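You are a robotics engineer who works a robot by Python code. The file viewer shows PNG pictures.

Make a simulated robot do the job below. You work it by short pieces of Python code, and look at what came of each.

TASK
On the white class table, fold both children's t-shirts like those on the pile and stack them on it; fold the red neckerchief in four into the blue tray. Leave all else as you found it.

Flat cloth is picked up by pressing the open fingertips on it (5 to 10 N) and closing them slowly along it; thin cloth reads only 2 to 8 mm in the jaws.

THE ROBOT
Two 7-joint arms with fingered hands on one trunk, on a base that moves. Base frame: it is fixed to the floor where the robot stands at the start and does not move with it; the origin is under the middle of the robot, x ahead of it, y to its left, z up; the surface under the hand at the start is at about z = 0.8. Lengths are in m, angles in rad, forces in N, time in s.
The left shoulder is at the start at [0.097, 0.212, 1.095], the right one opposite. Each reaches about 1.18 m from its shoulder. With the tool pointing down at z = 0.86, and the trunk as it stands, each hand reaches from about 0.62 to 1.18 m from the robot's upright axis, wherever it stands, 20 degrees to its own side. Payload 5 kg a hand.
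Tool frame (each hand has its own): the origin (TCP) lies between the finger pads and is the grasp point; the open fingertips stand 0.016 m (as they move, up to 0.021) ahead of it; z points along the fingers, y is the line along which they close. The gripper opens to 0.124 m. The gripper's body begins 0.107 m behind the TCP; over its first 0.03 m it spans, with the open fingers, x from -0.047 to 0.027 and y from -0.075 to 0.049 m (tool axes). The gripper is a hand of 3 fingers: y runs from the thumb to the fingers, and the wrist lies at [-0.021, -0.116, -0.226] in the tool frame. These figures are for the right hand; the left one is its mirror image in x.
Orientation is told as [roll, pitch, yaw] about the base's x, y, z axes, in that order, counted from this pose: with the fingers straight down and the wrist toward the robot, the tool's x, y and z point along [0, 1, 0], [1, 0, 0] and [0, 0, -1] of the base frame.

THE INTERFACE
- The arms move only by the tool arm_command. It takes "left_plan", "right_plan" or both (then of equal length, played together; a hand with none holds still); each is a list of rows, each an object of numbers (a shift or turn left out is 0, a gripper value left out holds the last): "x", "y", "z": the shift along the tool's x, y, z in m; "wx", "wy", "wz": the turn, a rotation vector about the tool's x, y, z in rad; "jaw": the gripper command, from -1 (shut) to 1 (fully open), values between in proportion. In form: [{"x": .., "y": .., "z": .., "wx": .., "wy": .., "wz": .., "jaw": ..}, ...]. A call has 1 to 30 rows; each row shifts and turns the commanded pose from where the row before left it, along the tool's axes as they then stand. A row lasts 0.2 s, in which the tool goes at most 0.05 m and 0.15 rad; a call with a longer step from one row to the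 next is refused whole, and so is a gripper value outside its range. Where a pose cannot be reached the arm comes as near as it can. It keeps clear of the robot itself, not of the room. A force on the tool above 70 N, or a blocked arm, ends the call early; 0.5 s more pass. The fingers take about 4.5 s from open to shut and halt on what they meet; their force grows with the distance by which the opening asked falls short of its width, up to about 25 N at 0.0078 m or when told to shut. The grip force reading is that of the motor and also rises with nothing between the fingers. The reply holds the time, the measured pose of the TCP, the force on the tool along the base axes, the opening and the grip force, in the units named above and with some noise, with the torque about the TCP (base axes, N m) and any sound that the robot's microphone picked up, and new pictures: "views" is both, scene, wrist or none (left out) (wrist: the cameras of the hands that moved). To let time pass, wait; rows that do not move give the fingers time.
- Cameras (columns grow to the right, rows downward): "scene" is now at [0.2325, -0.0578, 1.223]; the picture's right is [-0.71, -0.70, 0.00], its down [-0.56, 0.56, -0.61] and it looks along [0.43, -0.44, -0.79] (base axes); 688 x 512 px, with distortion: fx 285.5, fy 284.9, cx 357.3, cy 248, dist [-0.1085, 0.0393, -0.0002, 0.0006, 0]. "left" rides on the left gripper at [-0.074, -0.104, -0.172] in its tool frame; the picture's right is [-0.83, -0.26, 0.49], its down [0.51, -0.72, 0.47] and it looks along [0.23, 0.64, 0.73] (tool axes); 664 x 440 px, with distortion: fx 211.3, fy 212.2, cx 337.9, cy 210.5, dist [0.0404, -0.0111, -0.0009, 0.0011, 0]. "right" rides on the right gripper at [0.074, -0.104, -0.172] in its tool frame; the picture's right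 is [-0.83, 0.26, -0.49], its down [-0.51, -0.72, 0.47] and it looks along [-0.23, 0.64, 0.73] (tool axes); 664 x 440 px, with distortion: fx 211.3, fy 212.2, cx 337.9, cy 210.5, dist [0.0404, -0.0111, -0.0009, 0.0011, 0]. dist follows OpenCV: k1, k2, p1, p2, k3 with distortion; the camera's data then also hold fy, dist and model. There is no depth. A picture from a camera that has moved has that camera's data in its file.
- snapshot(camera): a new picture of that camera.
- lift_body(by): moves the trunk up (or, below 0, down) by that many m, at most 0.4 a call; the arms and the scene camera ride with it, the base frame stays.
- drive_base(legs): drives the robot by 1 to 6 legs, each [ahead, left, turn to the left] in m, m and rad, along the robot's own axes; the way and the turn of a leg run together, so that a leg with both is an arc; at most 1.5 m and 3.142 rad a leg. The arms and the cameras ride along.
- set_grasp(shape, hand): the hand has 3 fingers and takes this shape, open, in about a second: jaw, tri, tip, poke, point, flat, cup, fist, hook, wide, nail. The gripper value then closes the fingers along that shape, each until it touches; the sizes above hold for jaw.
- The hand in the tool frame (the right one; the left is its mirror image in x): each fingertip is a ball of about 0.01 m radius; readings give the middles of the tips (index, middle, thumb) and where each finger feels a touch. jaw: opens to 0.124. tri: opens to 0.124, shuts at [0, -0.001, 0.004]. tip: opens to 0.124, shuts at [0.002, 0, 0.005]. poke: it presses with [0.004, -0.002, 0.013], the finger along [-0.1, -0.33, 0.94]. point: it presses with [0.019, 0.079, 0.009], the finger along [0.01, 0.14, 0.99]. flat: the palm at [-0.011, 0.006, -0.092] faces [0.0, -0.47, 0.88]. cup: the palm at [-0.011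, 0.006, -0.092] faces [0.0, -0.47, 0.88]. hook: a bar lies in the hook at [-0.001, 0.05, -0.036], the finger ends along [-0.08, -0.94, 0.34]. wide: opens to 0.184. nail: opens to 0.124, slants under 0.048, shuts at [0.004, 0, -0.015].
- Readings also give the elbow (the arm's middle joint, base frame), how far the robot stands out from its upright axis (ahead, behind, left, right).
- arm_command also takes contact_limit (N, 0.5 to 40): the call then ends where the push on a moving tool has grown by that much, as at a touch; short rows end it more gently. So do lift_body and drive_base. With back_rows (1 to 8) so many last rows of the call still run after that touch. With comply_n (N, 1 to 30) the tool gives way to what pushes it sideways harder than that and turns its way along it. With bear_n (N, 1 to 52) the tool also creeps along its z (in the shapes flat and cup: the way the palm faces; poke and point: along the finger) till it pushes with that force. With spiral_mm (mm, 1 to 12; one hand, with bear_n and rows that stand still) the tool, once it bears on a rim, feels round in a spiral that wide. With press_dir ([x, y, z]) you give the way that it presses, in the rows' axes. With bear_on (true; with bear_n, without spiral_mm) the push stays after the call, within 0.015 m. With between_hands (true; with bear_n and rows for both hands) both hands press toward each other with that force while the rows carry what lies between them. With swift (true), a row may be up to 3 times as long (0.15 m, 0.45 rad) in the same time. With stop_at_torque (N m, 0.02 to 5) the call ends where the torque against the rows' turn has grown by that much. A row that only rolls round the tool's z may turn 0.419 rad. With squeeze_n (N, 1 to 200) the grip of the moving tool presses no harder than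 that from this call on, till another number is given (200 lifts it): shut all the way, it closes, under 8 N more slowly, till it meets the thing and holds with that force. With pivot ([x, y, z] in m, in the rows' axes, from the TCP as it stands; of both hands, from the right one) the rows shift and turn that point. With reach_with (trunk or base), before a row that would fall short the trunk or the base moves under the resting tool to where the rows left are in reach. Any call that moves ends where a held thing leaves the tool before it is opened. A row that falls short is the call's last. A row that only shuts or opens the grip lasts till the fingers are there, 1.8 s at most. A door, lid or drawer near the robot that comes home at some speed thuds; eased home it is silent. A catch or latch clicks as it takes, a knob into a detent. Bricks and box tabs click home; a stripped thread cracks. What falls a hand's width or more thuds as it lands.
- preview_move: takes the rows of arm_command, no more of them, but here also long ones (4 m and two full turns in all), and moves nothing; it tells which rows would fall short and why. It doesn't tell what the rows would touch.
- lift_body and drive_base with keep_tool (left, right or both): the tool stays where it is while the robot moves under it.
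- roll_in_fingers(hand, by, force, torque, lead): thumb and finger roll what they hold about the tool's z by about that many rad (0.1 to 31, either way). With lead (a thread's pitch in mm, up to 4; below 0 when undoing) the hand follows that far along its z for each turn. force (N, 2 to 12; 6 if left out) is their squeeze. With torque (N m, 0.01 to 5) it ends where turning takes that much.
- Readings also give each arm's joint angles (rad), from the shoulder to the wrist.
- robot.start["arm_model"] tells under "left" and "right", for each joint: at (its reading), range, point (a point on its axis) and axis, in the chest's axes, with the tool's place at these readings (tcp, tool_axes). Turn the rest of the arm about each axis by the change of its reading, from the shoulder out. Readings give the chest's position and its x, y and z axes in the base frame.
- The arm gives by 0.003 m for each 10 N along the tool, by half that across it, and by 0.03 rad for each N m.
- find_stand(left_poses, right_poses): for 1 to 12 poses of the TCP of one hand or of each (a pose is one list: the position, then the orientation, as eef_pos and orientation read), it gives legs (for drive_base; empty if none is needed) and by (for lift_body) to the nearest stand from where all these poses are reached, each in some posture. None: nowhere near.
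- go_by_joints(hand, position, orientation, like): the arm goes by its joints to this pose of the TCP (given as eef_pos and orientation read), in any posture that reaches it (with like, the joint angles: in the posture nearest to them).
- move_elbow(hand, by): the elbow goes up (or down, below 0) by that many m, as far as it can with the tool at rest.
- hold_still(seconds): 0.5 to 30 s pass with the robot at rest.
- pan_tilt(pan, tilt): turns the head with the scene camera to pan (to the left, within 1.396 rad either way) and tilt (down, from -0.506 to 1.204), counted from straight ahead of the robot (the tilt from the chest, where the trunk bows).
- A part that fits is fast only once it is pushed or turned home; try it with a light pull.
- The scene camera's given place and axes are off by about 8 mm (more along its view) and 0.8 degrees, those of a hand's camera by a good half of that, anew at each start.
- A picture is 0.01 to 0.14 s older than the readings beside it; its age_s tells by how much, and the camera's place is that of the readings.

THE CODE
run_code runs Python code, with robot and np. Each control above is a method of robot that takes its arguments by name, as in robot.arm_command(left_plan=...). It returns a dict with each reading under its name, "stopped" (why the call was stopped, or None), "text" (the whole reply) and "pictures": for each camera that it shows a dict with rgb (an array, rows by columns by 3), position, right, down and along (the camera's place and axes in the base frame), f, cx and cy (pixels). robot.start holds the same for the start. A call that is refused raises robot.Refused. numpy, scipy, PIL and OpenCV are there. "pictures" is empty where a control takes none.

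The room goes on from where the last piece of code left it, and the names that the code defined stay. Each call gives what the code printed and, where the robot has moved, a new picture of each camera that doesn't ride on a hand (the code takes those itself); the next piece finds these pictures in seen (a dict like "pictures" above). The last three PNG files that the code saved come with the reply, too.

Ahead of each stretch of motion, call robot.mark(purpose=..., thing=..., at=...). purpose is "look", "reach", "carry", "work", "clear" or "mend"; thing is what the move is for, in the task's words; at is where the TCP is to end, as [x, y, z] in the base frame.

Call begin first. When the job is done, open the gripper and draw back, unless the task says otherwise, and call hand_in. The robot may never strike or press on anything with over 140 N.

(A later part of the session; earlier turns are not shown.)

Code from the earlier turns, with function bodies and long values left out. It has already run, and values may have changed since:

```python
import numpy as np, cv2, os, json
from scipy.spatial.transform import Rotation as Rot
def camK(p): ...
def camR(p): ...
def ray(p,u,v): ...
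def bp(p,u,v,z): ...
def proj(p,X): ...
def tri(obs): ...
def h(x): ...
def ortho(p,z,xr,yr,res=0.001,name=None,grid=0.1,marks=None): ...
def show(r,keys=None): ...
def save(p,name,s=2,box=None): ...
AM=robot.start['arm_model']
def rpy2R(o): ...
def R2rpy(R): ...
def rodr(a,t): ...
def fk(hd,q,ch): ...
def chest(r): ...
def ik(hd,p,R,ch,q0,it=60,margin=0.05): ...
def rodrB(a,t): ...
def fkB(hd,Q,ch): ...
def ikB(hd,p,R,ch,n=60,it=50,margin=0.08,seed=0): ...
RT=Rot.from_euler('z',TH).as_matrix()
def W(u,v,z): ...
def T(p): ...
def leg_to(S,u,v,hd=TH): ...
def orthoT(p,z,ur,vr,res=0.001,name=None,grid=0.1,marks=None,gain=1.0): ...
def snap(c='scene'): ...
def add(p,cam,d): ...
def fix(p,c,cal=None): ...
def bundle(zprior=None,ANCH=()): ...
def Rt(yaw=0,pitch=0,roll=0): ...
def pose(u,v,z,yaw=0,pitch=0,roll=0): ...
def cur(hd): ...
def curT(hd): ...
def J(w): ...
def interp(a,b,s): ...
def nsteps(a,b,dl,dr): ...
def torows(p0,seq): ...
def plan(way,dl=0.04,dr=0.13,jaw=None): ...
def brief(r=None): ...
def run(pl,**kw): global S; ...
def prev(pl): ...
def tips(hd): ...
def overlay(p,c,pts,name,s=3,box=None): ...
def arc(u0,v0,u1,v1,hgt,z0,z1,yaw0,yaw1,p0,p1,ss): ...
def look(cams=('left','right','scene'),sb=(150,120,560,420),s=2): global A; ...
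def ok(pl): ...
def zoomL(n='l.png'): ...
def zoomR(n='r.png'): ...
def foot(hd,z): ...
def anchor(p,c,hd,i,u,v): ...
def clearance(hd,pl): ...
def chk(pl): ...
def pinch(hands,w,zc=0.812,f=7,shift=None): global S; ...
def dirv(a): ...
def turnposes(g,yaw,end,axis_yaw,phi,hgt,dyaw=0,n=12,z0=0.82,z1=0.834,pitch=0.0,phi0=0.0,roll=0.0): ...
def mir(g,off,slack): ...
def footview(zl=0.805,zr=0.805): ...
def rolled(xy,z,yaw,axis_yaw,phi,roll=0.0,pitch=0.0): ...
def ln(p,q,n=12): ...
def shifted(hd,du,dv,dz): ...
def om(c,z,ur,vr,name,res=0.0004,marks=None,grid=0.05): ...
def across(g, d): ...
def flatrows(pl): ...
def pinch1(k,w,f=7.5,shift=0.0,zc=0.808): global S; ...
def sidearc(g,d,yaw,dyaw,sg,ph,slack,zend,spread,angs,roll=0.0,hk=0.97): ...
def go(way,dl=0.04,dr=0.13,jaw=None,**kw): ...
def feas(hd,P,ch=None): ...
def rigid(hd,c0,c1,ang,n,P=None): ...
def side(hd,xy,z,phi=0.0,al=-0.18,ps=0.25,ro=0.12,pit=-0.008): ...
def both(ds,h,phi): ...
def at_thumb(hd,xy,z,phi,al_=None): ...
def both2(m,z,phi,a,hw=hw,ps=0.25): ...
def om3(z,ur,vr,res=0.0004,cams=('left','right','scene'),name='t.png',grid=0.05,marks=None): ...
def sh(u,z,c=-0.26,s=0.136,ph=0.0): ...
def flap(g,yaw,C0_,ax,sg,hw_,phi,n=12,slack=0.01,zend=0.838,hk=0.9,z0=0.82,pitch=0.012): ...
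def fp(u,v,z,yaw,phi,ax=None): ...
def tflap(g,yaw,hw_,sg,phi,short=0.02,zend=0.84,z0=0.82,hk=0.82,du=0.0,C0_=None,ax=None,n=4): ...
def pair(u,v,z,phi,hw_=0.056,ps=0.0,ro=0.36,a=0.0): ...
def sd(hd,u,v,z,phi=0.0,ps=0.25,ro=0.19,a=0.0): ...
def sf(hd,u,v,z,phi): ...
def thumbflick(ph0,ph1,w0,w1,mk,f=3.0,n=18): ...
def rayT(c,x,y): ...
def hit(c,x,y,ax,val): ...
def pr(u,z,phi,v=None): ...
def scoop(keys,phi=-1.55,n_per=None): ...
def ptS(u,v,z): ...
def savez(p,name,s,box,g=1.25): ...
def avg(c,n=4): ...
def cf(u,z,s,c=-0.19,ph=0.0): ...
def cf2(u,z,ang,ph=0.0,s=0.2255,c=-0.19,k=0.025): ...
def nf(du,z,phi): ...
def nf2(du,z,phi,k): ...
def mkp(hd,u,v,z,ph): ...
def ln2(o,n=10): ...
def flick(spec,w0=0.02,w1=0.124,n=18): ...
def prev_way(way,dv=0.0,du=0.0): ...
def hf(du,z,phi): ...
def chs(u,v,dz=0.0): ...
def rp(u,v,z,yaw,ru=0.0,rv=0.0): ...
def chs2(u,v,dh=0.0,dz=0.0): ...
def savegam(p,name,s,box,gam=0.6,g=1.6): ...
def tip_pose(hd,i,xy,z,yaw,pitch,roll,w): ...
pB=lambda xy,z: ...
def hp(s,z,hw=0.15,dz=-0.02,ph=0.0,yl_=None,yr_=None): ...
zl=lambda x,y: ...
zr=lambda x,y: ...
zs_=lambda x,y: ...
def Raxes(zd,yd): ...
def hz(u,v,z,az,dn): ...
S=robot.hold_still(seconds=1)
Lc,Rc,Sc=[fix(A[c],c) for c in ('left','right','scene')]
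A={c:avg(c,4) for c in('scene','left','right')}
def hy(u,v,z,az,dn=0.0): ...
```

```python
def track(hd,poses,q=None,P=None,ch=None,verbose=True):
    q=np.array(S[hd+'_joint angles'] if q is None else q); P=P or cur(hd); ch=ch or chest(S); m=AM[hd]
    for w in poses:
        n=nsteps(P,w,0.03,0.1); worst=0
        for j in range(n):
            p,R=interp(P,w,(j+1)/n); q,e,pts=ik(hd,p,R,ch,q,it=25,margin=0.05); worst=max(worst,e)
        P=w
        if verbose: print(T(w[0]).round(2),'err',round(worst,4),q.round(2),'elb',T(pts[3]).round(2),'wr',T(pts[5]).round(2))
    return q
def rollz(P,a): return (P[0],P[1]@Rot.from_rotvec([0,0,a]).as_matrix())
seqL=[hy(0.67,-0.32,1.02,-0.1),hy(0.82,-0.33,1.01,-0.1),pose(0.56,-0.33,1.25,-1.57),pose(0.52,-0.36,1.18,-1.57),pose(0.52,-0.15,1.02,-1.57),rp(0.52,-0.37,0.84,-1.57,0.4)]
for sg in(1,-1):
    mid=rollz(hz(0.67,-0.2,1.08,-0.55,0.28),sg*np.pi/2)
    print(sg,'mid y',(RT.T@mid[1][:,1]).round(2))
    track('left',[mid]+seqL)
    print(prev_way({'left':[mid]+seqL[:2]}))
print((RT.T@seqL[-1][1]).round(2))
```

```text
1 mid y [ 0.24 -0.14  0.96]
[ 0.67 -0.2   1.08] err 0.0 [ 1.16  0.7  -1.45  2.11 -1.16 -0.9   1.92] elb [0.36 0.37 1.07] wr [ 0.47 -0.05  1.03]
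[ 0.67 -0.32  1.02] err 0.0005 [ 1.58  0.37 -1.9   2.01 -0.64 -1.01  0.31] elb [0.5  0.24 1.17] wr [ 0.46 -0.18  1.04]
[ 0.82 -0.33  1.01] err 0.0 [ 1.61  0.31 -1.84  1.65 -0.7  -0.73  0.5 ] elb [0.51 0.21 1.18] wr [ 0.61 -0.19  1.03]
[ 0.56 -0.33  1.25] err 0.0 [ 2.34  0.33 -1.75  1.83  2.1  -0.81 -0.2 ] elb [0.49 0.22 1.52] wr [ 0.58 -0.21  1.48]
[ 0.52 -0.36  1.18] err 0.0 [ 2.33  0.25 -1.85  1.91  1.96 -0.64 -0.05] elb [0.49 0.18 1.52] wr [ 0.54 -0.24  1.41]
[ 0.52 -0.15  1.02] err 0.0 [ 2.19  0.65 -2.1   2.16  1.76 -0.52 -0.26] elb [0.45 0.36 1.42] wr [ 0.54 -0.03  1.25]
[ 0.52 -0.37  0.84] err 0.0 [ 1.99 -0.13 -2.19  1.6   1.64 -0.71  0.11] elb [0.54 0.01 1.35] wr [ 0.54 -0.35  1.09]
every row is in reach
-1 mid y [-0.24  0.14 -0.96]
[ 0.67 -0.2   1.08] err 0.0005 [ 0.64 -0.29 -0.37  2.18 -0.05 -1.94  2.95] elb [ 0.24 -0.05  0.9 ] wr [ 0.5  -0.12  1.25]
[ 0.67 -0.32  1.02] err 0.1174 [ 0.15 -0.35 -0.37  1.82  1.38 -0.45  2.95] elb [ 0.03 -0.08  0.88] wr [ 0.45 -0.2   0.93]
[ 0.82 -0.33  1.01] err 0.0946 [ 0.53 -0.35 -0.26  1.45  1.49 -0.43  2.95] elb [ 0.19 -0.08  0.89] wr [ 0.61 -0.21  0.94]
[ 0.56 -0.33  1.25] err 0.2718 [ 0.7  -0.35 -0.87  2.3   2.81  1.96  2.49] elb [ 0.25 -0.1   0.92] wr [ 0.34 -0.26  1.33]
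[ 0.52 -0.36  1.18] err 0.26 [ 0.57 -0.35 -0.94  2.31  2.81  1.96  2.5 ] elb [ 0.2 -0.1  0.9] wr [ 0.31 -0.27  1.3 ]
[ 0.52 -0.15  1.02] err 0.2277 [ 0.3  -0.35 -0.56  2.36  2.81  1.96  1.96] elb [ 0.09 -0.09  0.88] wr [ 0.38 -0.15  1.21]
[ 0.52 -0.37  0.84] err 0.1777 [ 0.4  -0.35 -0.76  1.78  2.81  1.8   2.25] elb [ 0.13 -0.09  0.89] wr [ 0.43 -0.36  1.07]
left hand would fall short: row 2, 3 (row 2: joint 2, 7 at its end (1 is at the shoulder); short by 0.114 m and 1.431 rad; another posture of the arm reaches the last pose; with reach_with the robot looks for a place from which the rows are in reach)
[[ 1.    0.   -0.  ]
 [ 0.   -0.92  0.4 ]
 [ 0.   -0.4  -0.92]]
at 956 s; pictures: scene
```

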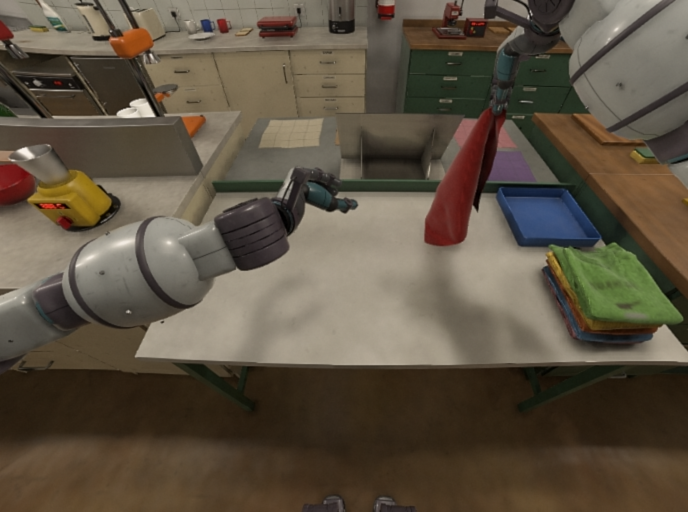

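```python
mid=rollz(hz(0.65,-0.2,1.08,-0.55,0.28),np.pi/2)
way={'left':[mid,hy(0.65,-0.31,1.02,-0.1)],'right':[pose(0.858,-0.38,1.275,-0.4,-0.03),pose(0.85,-0.30,1.305,-0.6,-0.08)]}
pl=plan(way,dl=0.03,dr=0.14); print(len(pl['left_plan']),chk(pl))
robot.mark(purpose='reach',thing='red neckerchief',at=list(map(float,W(0.65,-0.31,1.02))))
go(way,dl=0.03,dr=0.14)
A={c:avg(c,4) for c in('scene','left','right')}
save(A['scene'],'a.png',2); save(A['left'],'l.png',2); save(A['right'],'r.png',2)
print(S['left_joint angles'],S['right_joint angles'])
```

```text
reach True {'left': (0.122, 'cam', 'table', 22), 'right': (0.223, 'elbow', 'pile', 0)}
23 True
reach True {'left': (0.122, 'cam', 'table', 22), 'right': (0.223, 'elbow', 'pile', 0)}
t 961.4 stopped None
  left [ 0.65   -0.3104  1.0193 -1.673   0.002   1.573 ] F [0.1, -0.7, -0.4] w 0.0486 g 0.1 elb [0.49 0.25 1.16]
  right [ 0.8501 -0.3003  1.3052 -0.601  -0.081   0.002 ] F [0.6, 0.1, 0.0] w 0.0 g 24.9 elb [ 0.49 -0.56  1.32]
[1.56, 0.396, -1.909, 2.058, -0.648, -1.038, 0.281] [1.854, 0.576, -1.091, 1.599, 0.761, -1.941, 1.286]
at 962 s; pictures: scene, a.png, l.png, r.png
```

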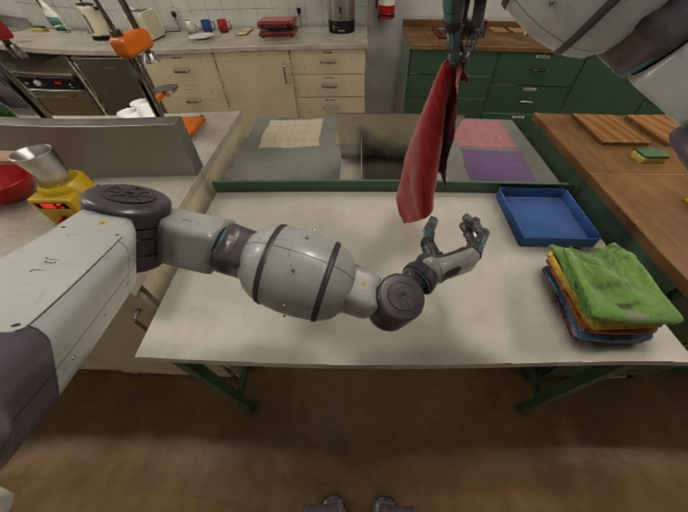

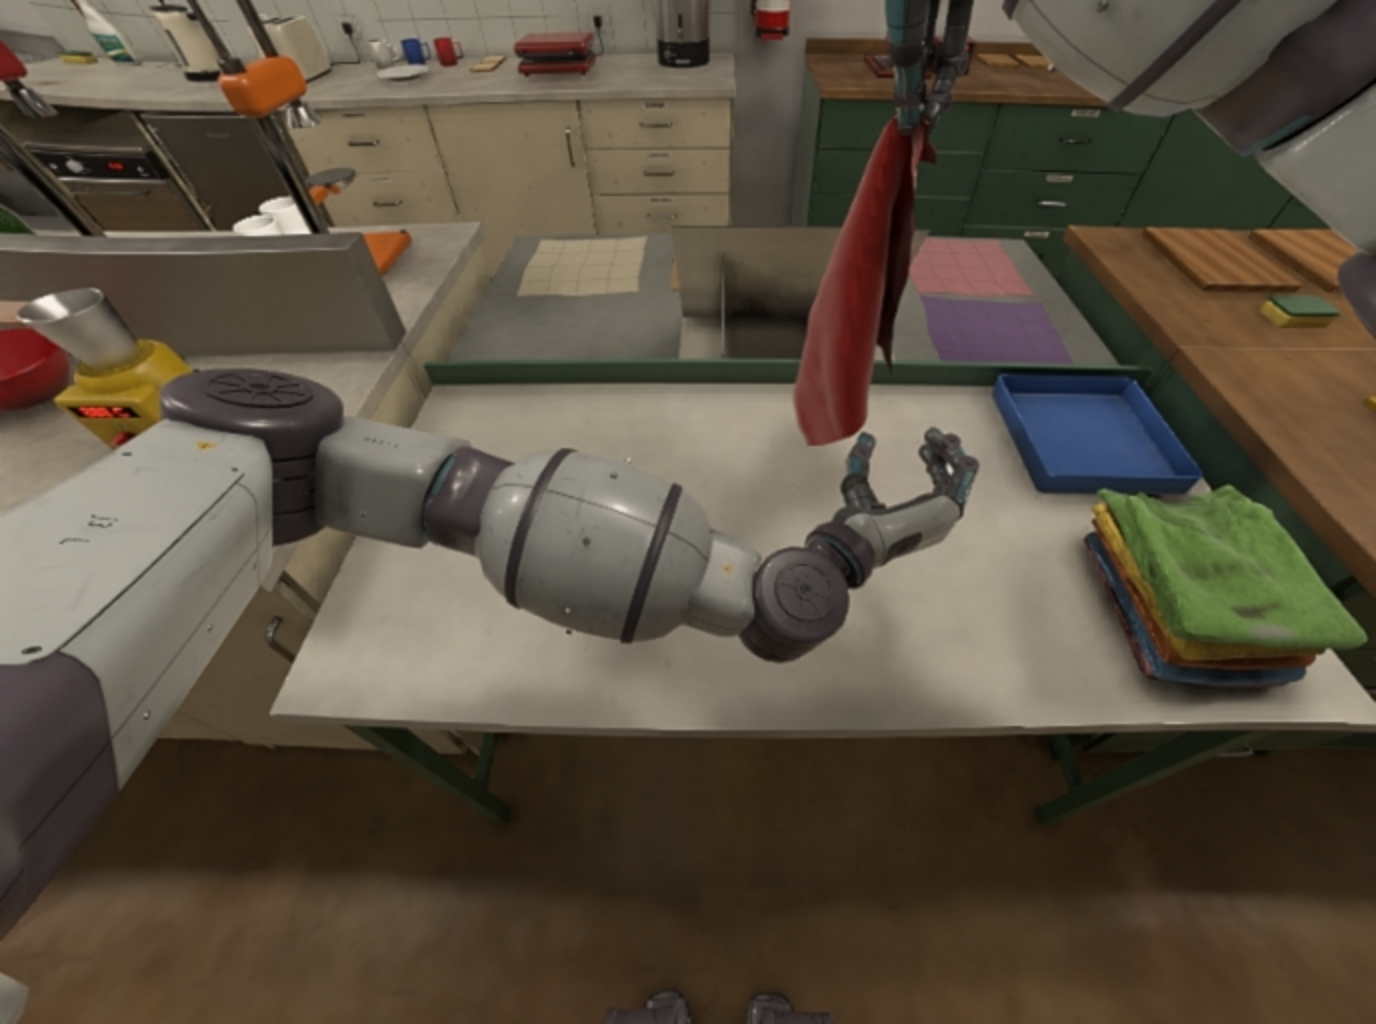

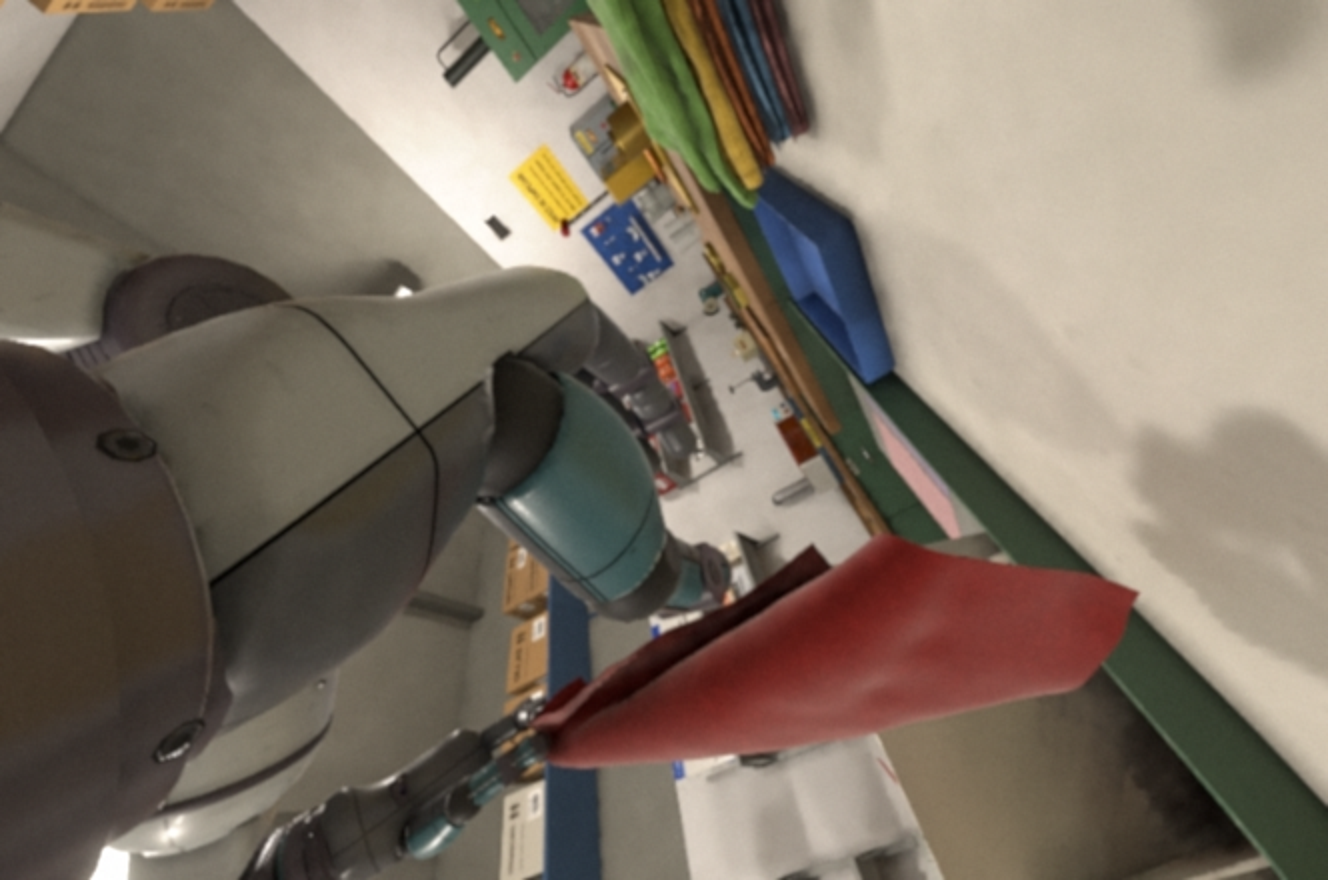

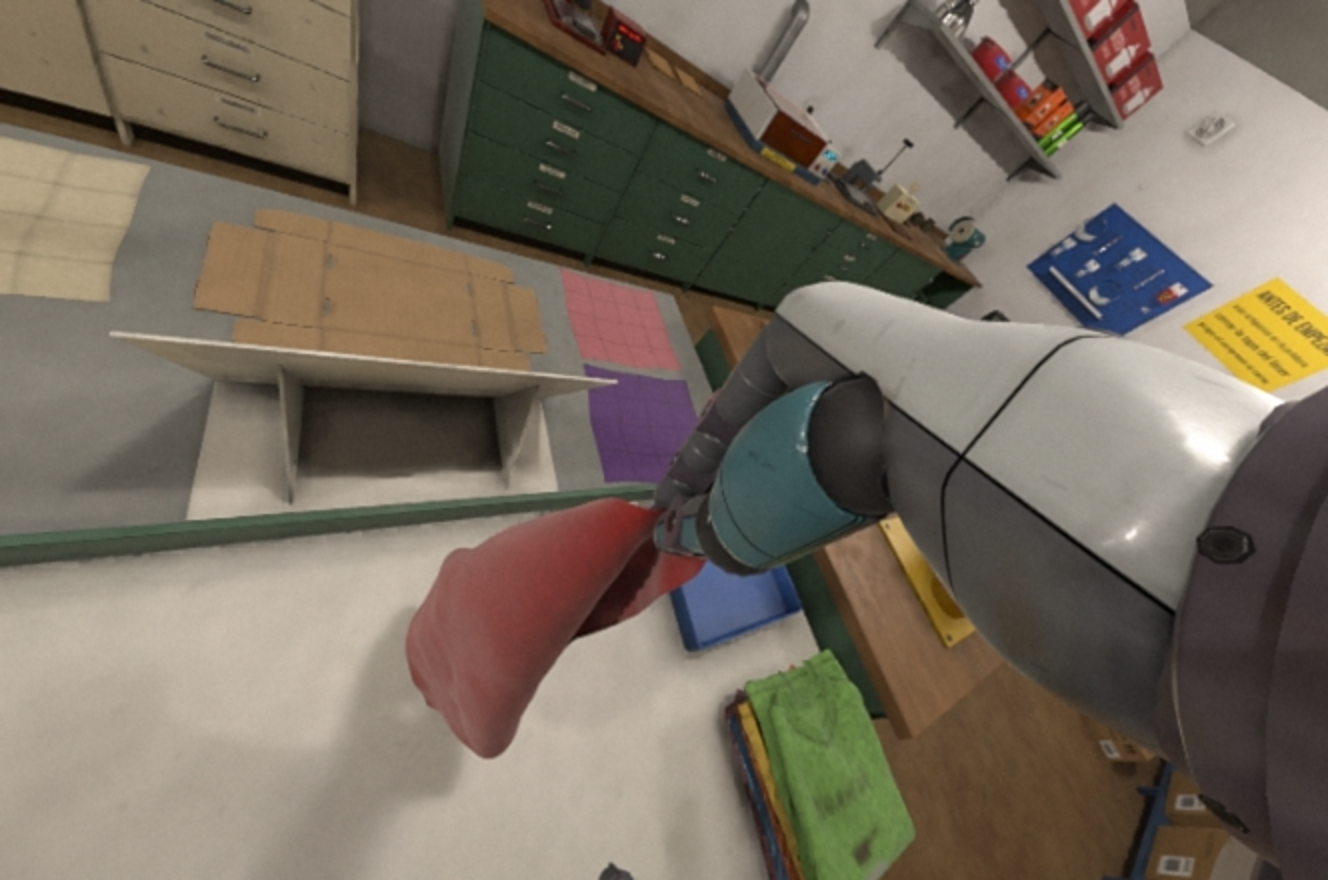

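```python
import time
time.sleep(2.0)
A={c:avg(c,6) for c in('scene','left','right')}
savegam(A['scene'],'a.png',6,(380,50,510,260),0.7,1.4)
savegam(A['left'],'l.png',5,(250,230,590,410),0.7,1.3)
savegam(A['right'],'r.png',6,(190,230,380,400),0.7,1.4)
for c in A: print(c,T(np.array(A[c]['position'])).round(3))
```

```text
scene [ 0.199 -0.118  1.474]
left [ 0.489 -0.189  0.946]
right [ 0.795 -0.174  1.468]
at 962 s; pictures: a.png, l.png, r.png
```

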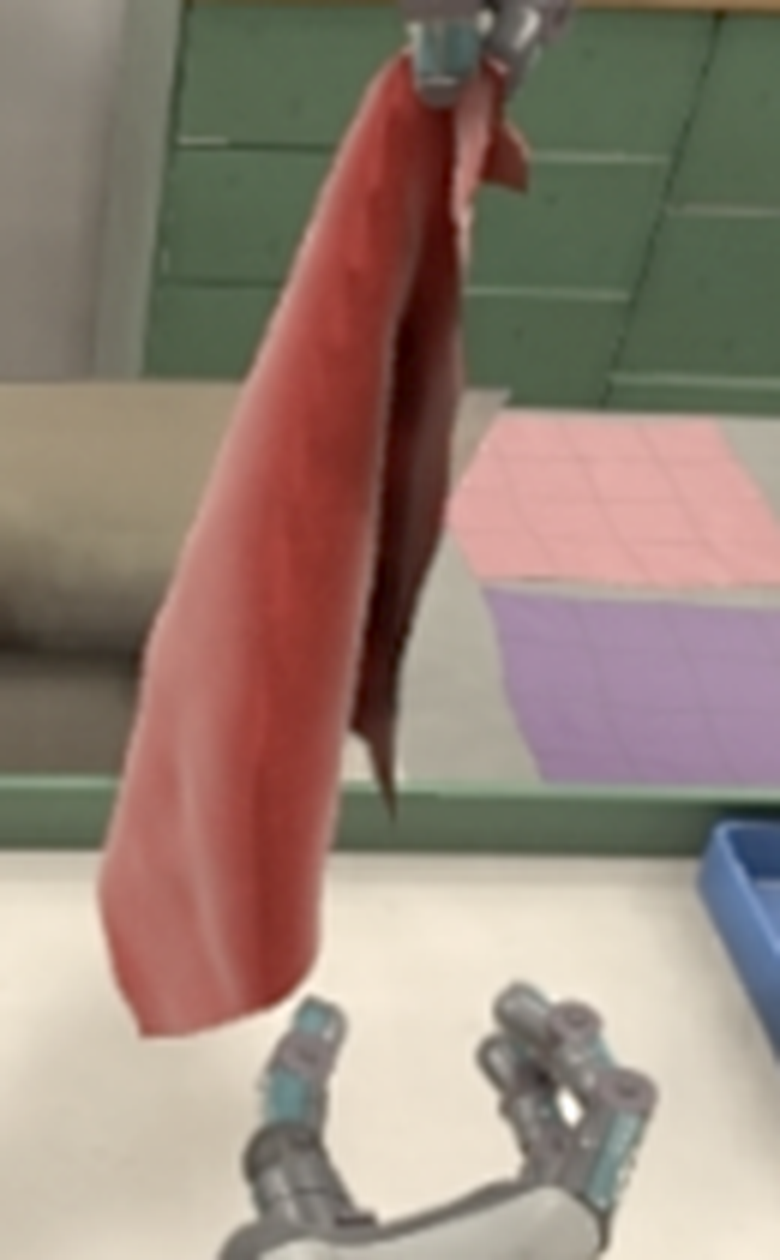

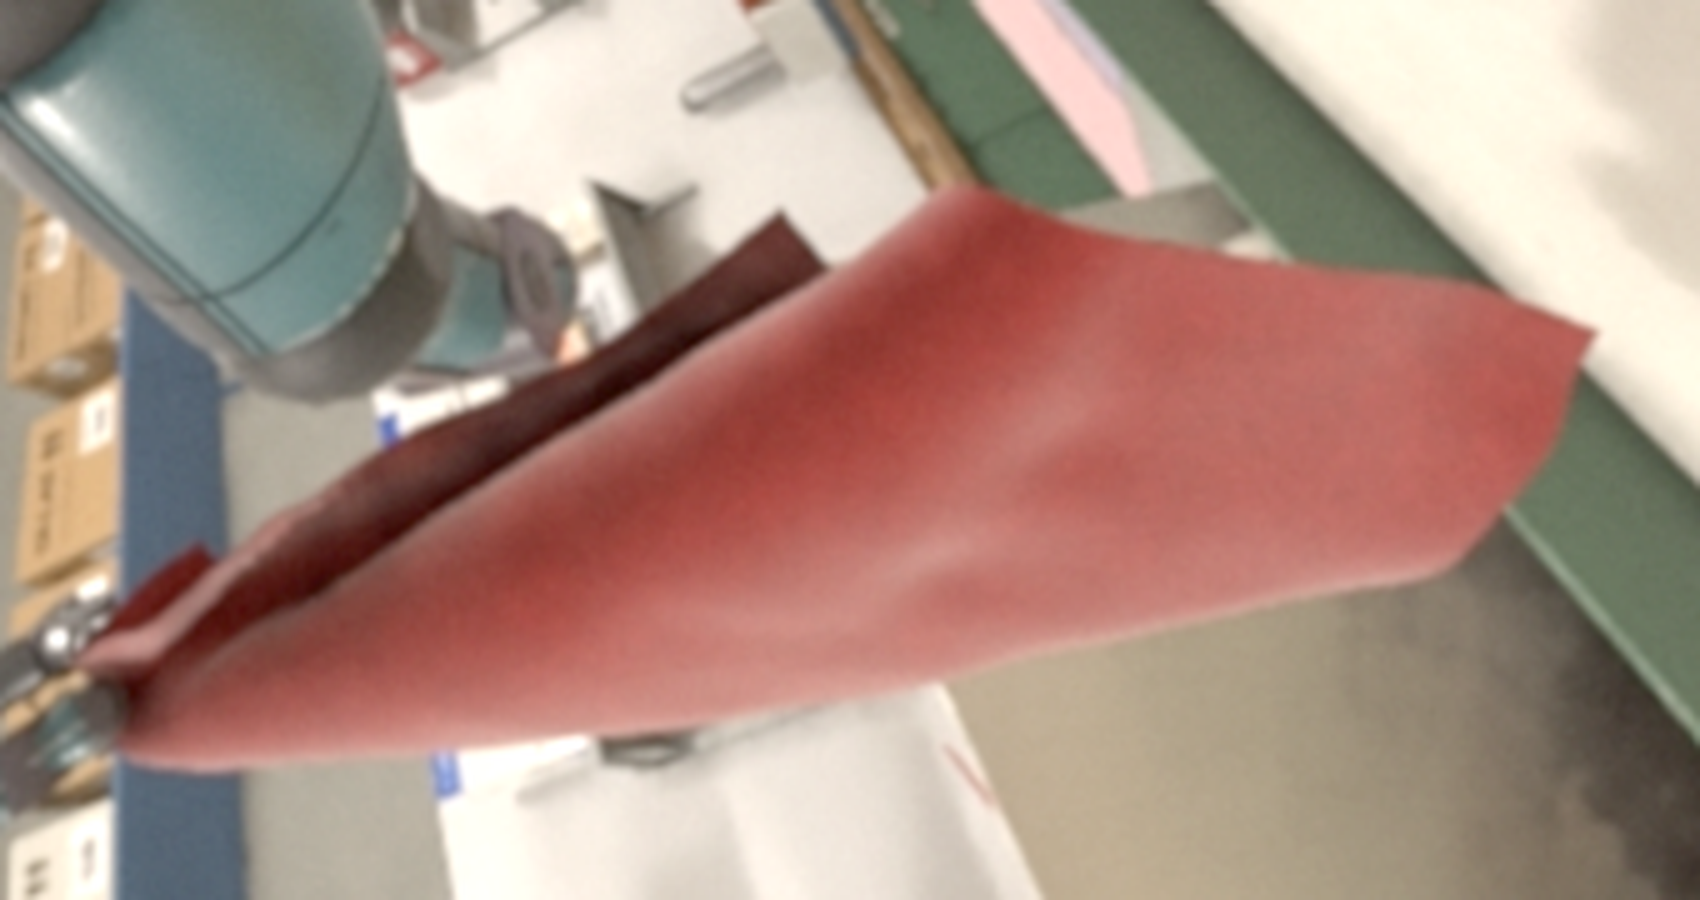

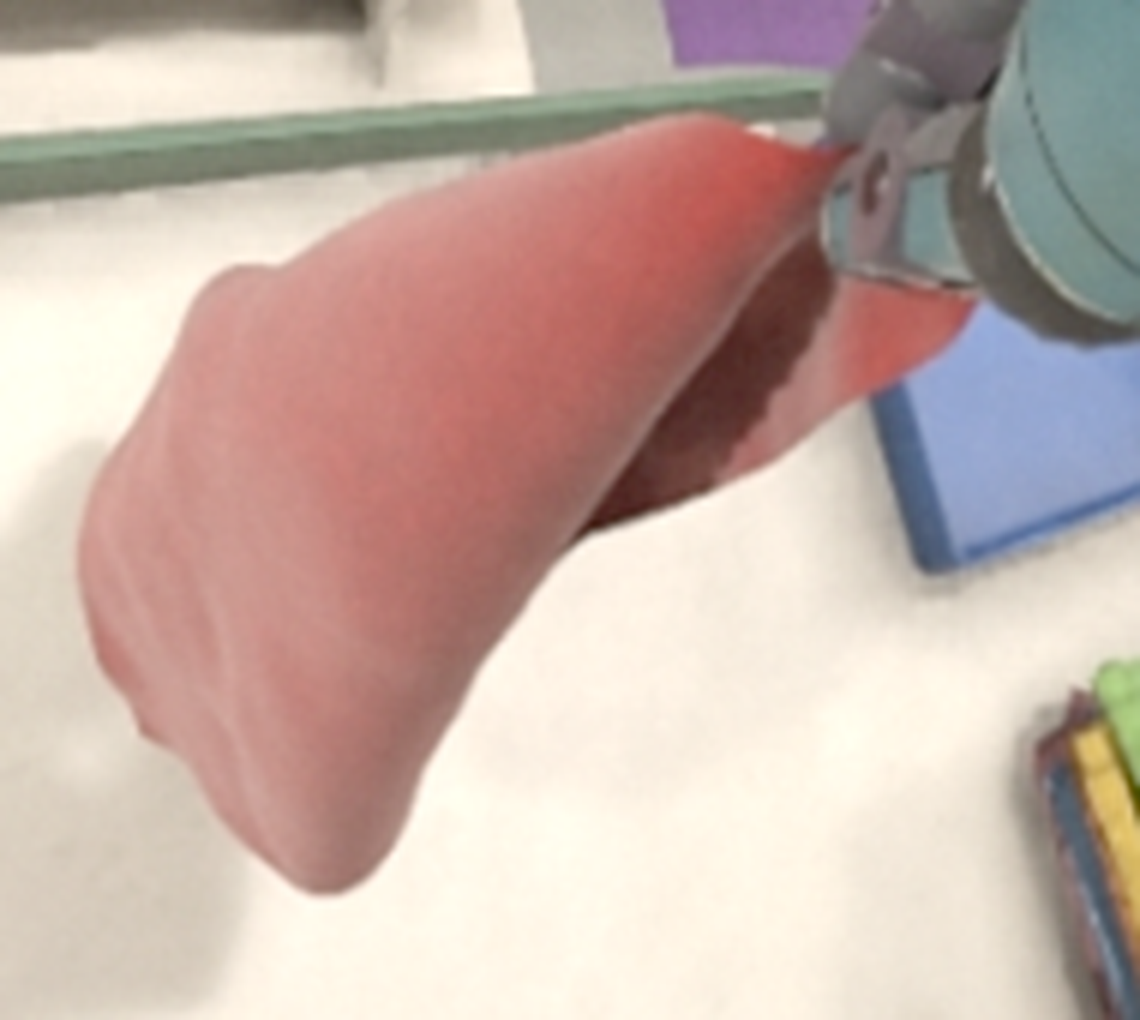

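```python
F={c:fix(A[c],c) for c in A}
def sc(x,y): return (380+x/6-0.5,50+y/6-0.5)
def lc(x,y): return (250+x/5-0.5,230+y/5-0.5)
def rc(x,y): return (190+x/6-0.5,230+y/6-0.5)
for nm,obs in {'D':[('scene',sc(394,825)),('left',lc(783,208))],'A':[('scene',sc(141,1036)),('left',lc(1598,332)),('right',rc(138,735))],
  'lobe':[('scene',sc(290,995)),('left',lc(965,183)),('right',rc(330,895))],'Ctip':[('scene',sc(528,192)),('left',lc(198,543))]}.items():
    for G in(A,F):
        X,e=tri([(G[c],*xy) for c,xy in obs]); print(nm,T(X).round(4),e)
tp=tips('left'); print(tp)
for G in(A,F):
    print((proj(G['scene'],[W(*t) for t in tp])-[380,50]+0.5)*6, (proj(G['left'],[W(*t) for t in tp])-[250,230]+0.5)*5)
tr=tips('right'); print(tr)
for G in(A,F):
    print((proj(G['scene'],[W(*t) for t in tr])-[380,50]+0.5)*6, (proj(G['left'],[W(*t) for t in tr])-[250,230]+0.5)*5)
```

```text
D [ 0.8631 -0.362   0.9876] [0.0002, 0.0002]
D [ 0.8183 -0.3389  0.9946] [0.0024, 0.0024]
A [ 0.8294 -0.2438  0.8539] [0.0208, 0.014, 0.0112]
A [ 0.8202 -0.2392  0.8566] [0.0017, 0.0052, 0.0045]
lobe [ 0.7647 -0.2937  0.9453] [0.0184, 0.013, 0.0176]
lobe [ 0.7551 -0.2875  0.9464] [0.0027, 0.0106, 0.0121]
Ctip [ 0.8745 -0.3525  1.2674] [0.0017, 0.0017]
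Ctip [ 0.8467 -0.3366  1.254 ] [0.0021, 0.0021]
[[ 0.6515 -0.3454  1.0112]
 [ 0.6514 -0.3444  1.0348]
 [ 0.658  -0.2751  1.0192]]
[[ 474.39684939 1108.95548738]
 [ 488.34658067 1064.96273575]
 [ 293.79731331 1080.14760772]] [[425.34715066 -20.53663867]
 [339.7004941   34.31136476]
 [487.19169017 303.66719865]]
[[ 506.05150596 1065.87379837]
 [ 520.91587705 1020.80596931]
 [ 323.06254579 1034.79097754]] [[457.44812883 -50.06142956]
 [369.03644666   6.82222909]
 [526.35459883 279.40839959]]
[[ 0.8574 -0.3007  1.3006]
 [ 0.8444 -0.3169  1.2996]
 [ 0.8409 -0.2977  1.3006]]
[[413.85285561 101.73003757]
 [468.37856201 117.7614494 ]
 [415.72001285 115.81473503]] [[103.66762142 719.2431177 ]
 [ 81.66102579 664.06843574]
 [ 70.45265203 727.88557048]]
[[457.53225931  34.86969649]
 [513.30092129  50.96556058]
 [459.31245996  48.75130938]] [[124.72149234 709.21519624]
 [102.45858545 653.32239834]
 [ 91.46883708 717.49772412]]
at 962 s; pictures: none, as the robot has not moved
```

```python
way={'left':[hy(0.71,-0.35,1.022,0.15),hy(0.775,-0.349,1.022,0.3)]}
robot.mark(purpose='reach',thing='red neckerchief',at=list(map(float,W(0.845,-0.345,1.022))))
go(way,dl=0.022,dr=0.1)
time.sleep(1.5)
A={c:avg(c,6) for c in('scene','left','right')}
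savegam(A['scene'],'a.png',8,(390,120,510,260),0.7,1.4)
savegam(A['left'],'l.png',6,(250,180,520,400),0.7,1.3)
savegam(A['right'],'r.png',6,(190,230,400,430),0.7,1.4)
print(tips('left'))
```

```text
reach True {'left': (0.122, 'cam', 'table', 0)}
t 963.9 stopped None
  left [ 0.7758 -0.3485  1.0224 -1.268  -0.002   1.571 ] F [0.3, -0.4, -0.1] w 0.0486 g 0.0 elb [0.51 0.13 1.14]
  right [ 0.8502 -0.3002  1.305  -0.601  -0.081   0.002 ] F [0.6, -0.1, 0.1] w 0.0 g 25.7 elb [ 0.49 -0.56  1.32]
[[ 0.7909 -0.38    1.0145]
 [ 0.7904 -0.3791  1.0381]
 [ 0.7691 -0.3129  1.0221]]
at 964 s; pictures: scene, a.png, l.png, r.png
```

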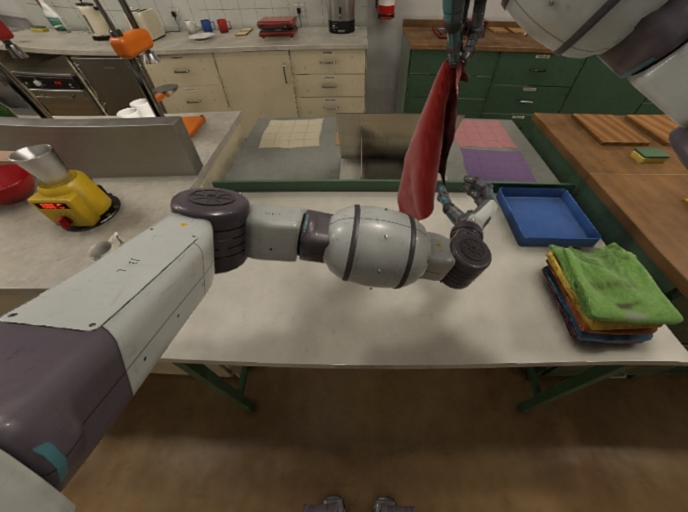

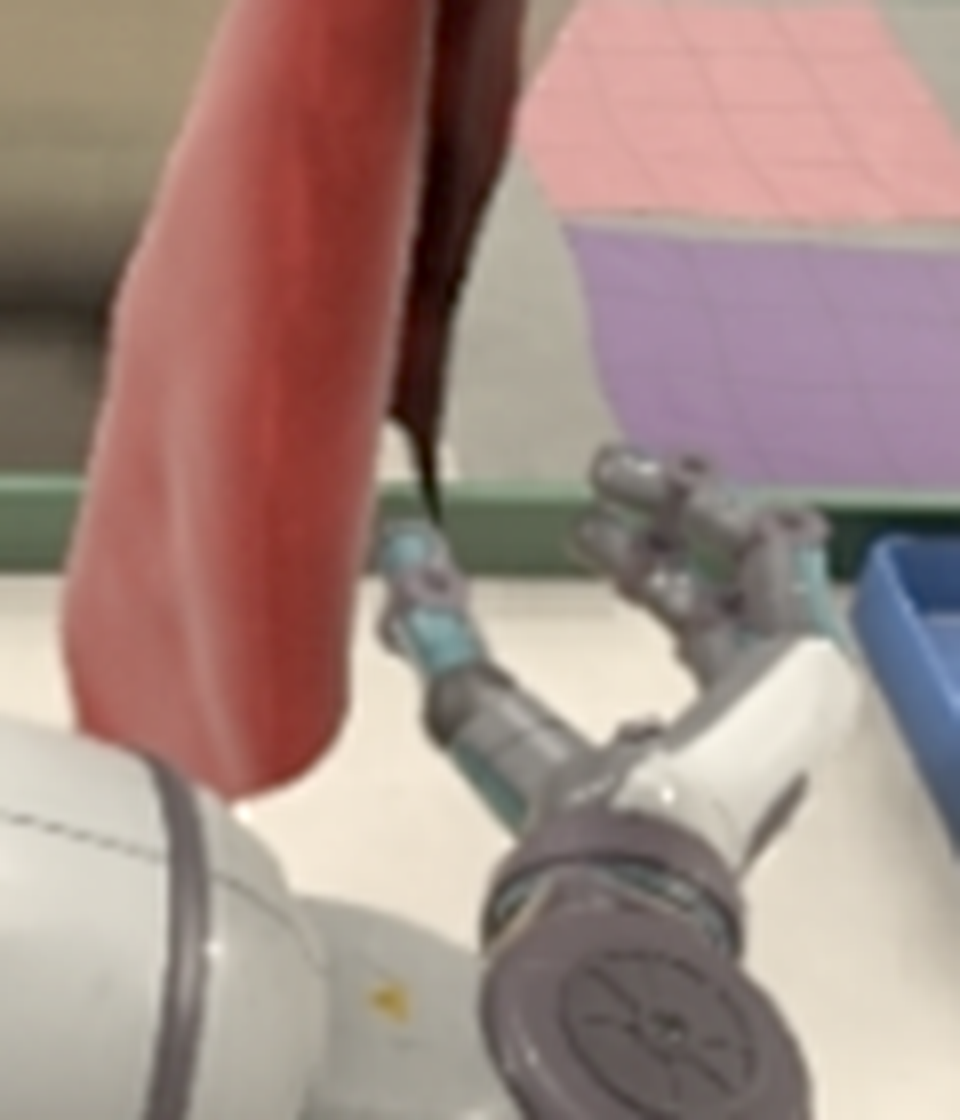

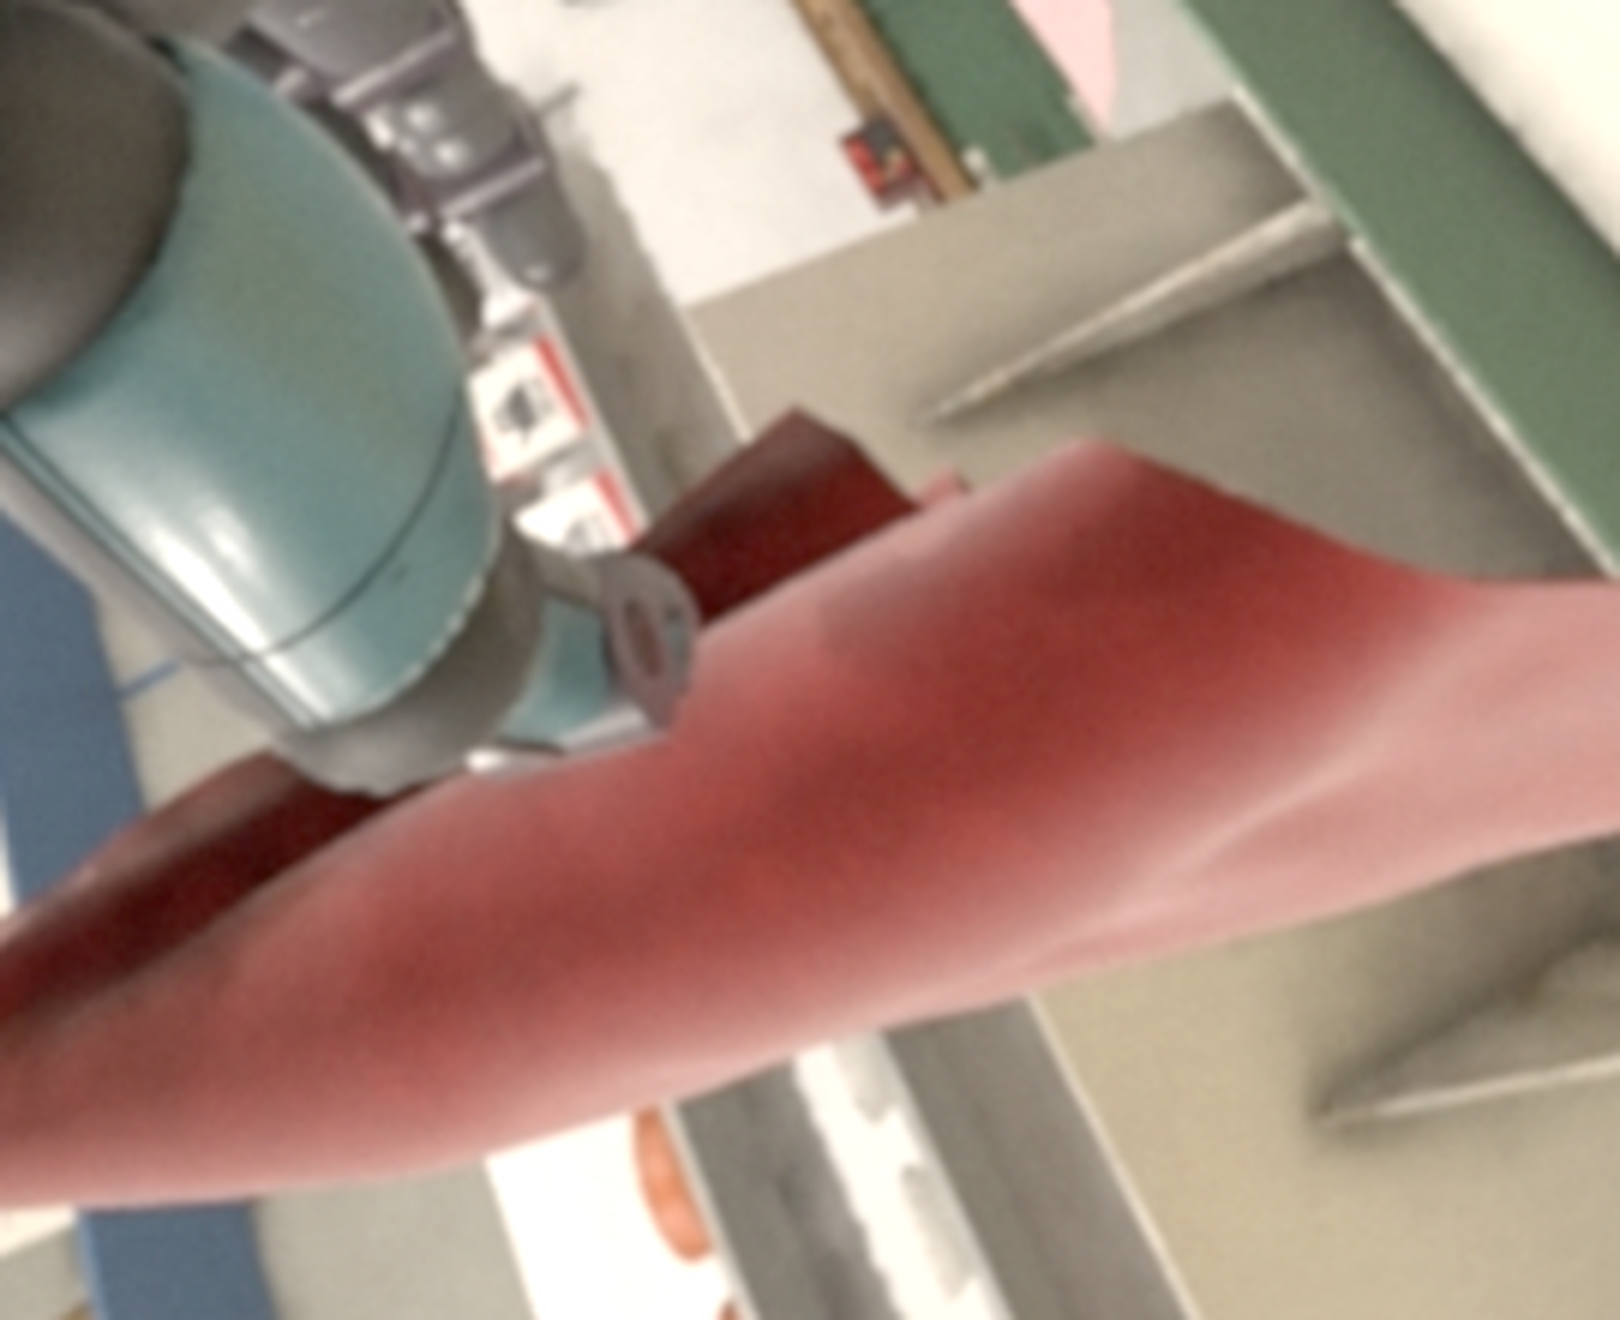

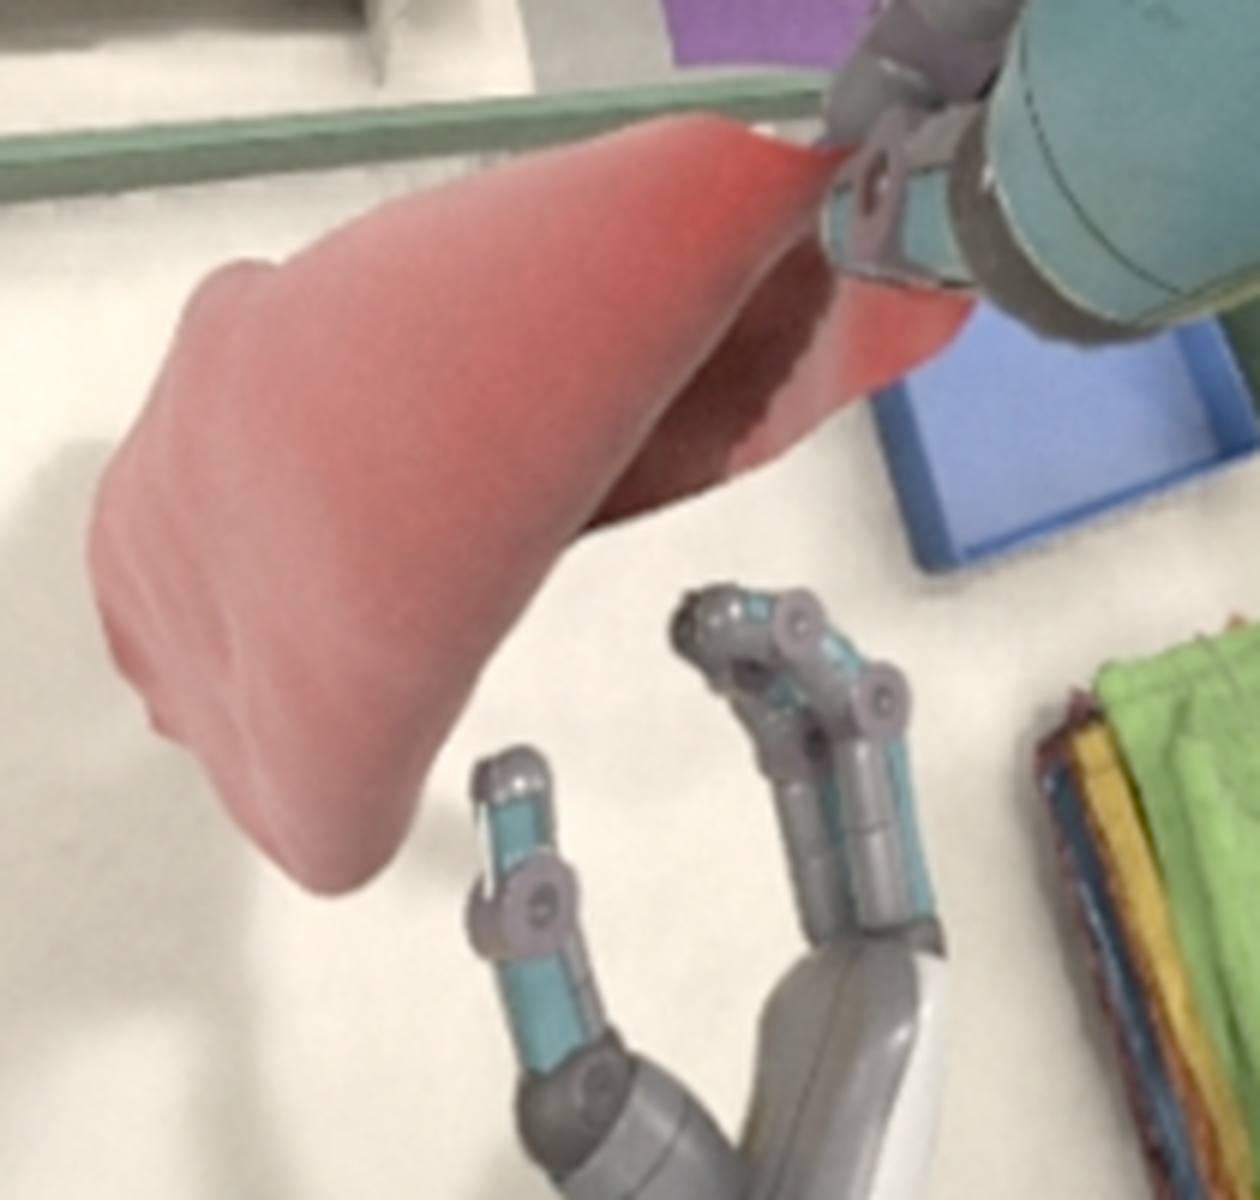

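```python
F0=F; F={c:fix(A[c],c) for c in A}
tp=tips('left')
def sc(x,y): return np.array((390+x/8-0.5,120+y/8-0.5))
def lc2(x,y): return np.array((250+x/6-0.5,180+y/6-0.5))
ps=proj(F['scene'],[W(*t) for t in tp]); print((ps-[390,120]+0.5)*8)
os_=np.array([sc(603,538),sc(622,475),sc(412,548)]); ds=(os_-ps).mean(0); print('scene off',os_-ps)
pr_=proj(F['right'],[W(*t) for t in tp]); print((pr_-[190,230]+0.5)*6)
print((proj(F['left'],[W(*t) for t in tp])-[250,180]+0.5)*6)
for obs in([(F['scene'],*(sc(439,525)-ds)),(F['left'],*lc2(797,405))],[(F['scene'],*(sc(439,525)-ds)),(F['left'],*lc2(797,405)),(F0['left'],*lc(783,208))],[(F['left'],*lc2(797,405)),(F0['left'],*lc(783,208))]):
    X,e=tri(obs); print(T(X).round(4),e)
# point on D-A edge
X,e=tri([(F['scene'],*(sc(408,425)-ds)),(F['left'],*lc2(852,440))]); print(T(X).round(4),e)
X,e=tri([(F['scene'],*(sc(392,413)-ds)),(F['left'],*lc2(915,505))]); print(T(X).round(4),e)
```

```text
[[606.23765476 548.87188283]
 [623.83754945 489.95886802]
 [417.61200158 567.04895858]]
scene off [[-0.40470685 -1.35898535]
 [-0.22969368 -1.8698585 ]
 [-0.7015002  -2.38111982]]
[[704.52883308 631.7856854 ]
 [732.51025573 624.33982249]
 [522.00202748 790.37727394]]
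[[549.07343183 242.73707774]
 [442.80844552 310.48110552]
 [631.70298737 637.61052306]]
[ 0.8217 -0.3384  0.9931] [0.0015, 0.0015]
[ 0.8193 -0.339   0.9938] [0.003, 0.0008, 0.0027]
[ 0.8112 -0.3381  0.9927] [0.0009, 0.0009]
[ 0.877  -0.3363  0.9947] [0.0007, 0.0007]
[ 0.8854 -0.3255  0.9925] [0.0061, 0.0061]
at 964 s; pictures: none, as the robot has not moved
```

```python
robot.mark(purpose='reach',thing='red neckerchief',at=list(map(float,W(0.843,-0.342,1.021))))
go({'left':[hy(0.842,-0.348,1.021,0.3)]},dl=0.014)
B={c:snap(c) for c in('scene','left','right')}
savegam(B['scene'],'a.png',8,(390,120,510,260),0.7,1.4)
savegam(B['left'],'l.png',5,(250,180,520,400),0.7,1.3)
savegam(B['right'],'r.png',5,(190,230,400,430),0.7,1.4)
```

```text
reach True {'left': (0.123, 'cam', 'table', 4)}
t 965.8 stopped None
  left [ 0.8414 -0.3478  1.0204 -1.268  -0.002   1.571 ] F [0.3, -0.5, -0.5] w 0.0486 g 0.0 elb [0.51 0.12 1.15]
  right [ 0.8504 -0.3003  1.305  -0.601  -0.081   0.002 ] F [0.6, 0.1, 0.0] w 0.0 g 25.5 elb [ 0.49 -0.56  1.32]
at 966 s; pictures: scene, a.png, l.png, r.png
```

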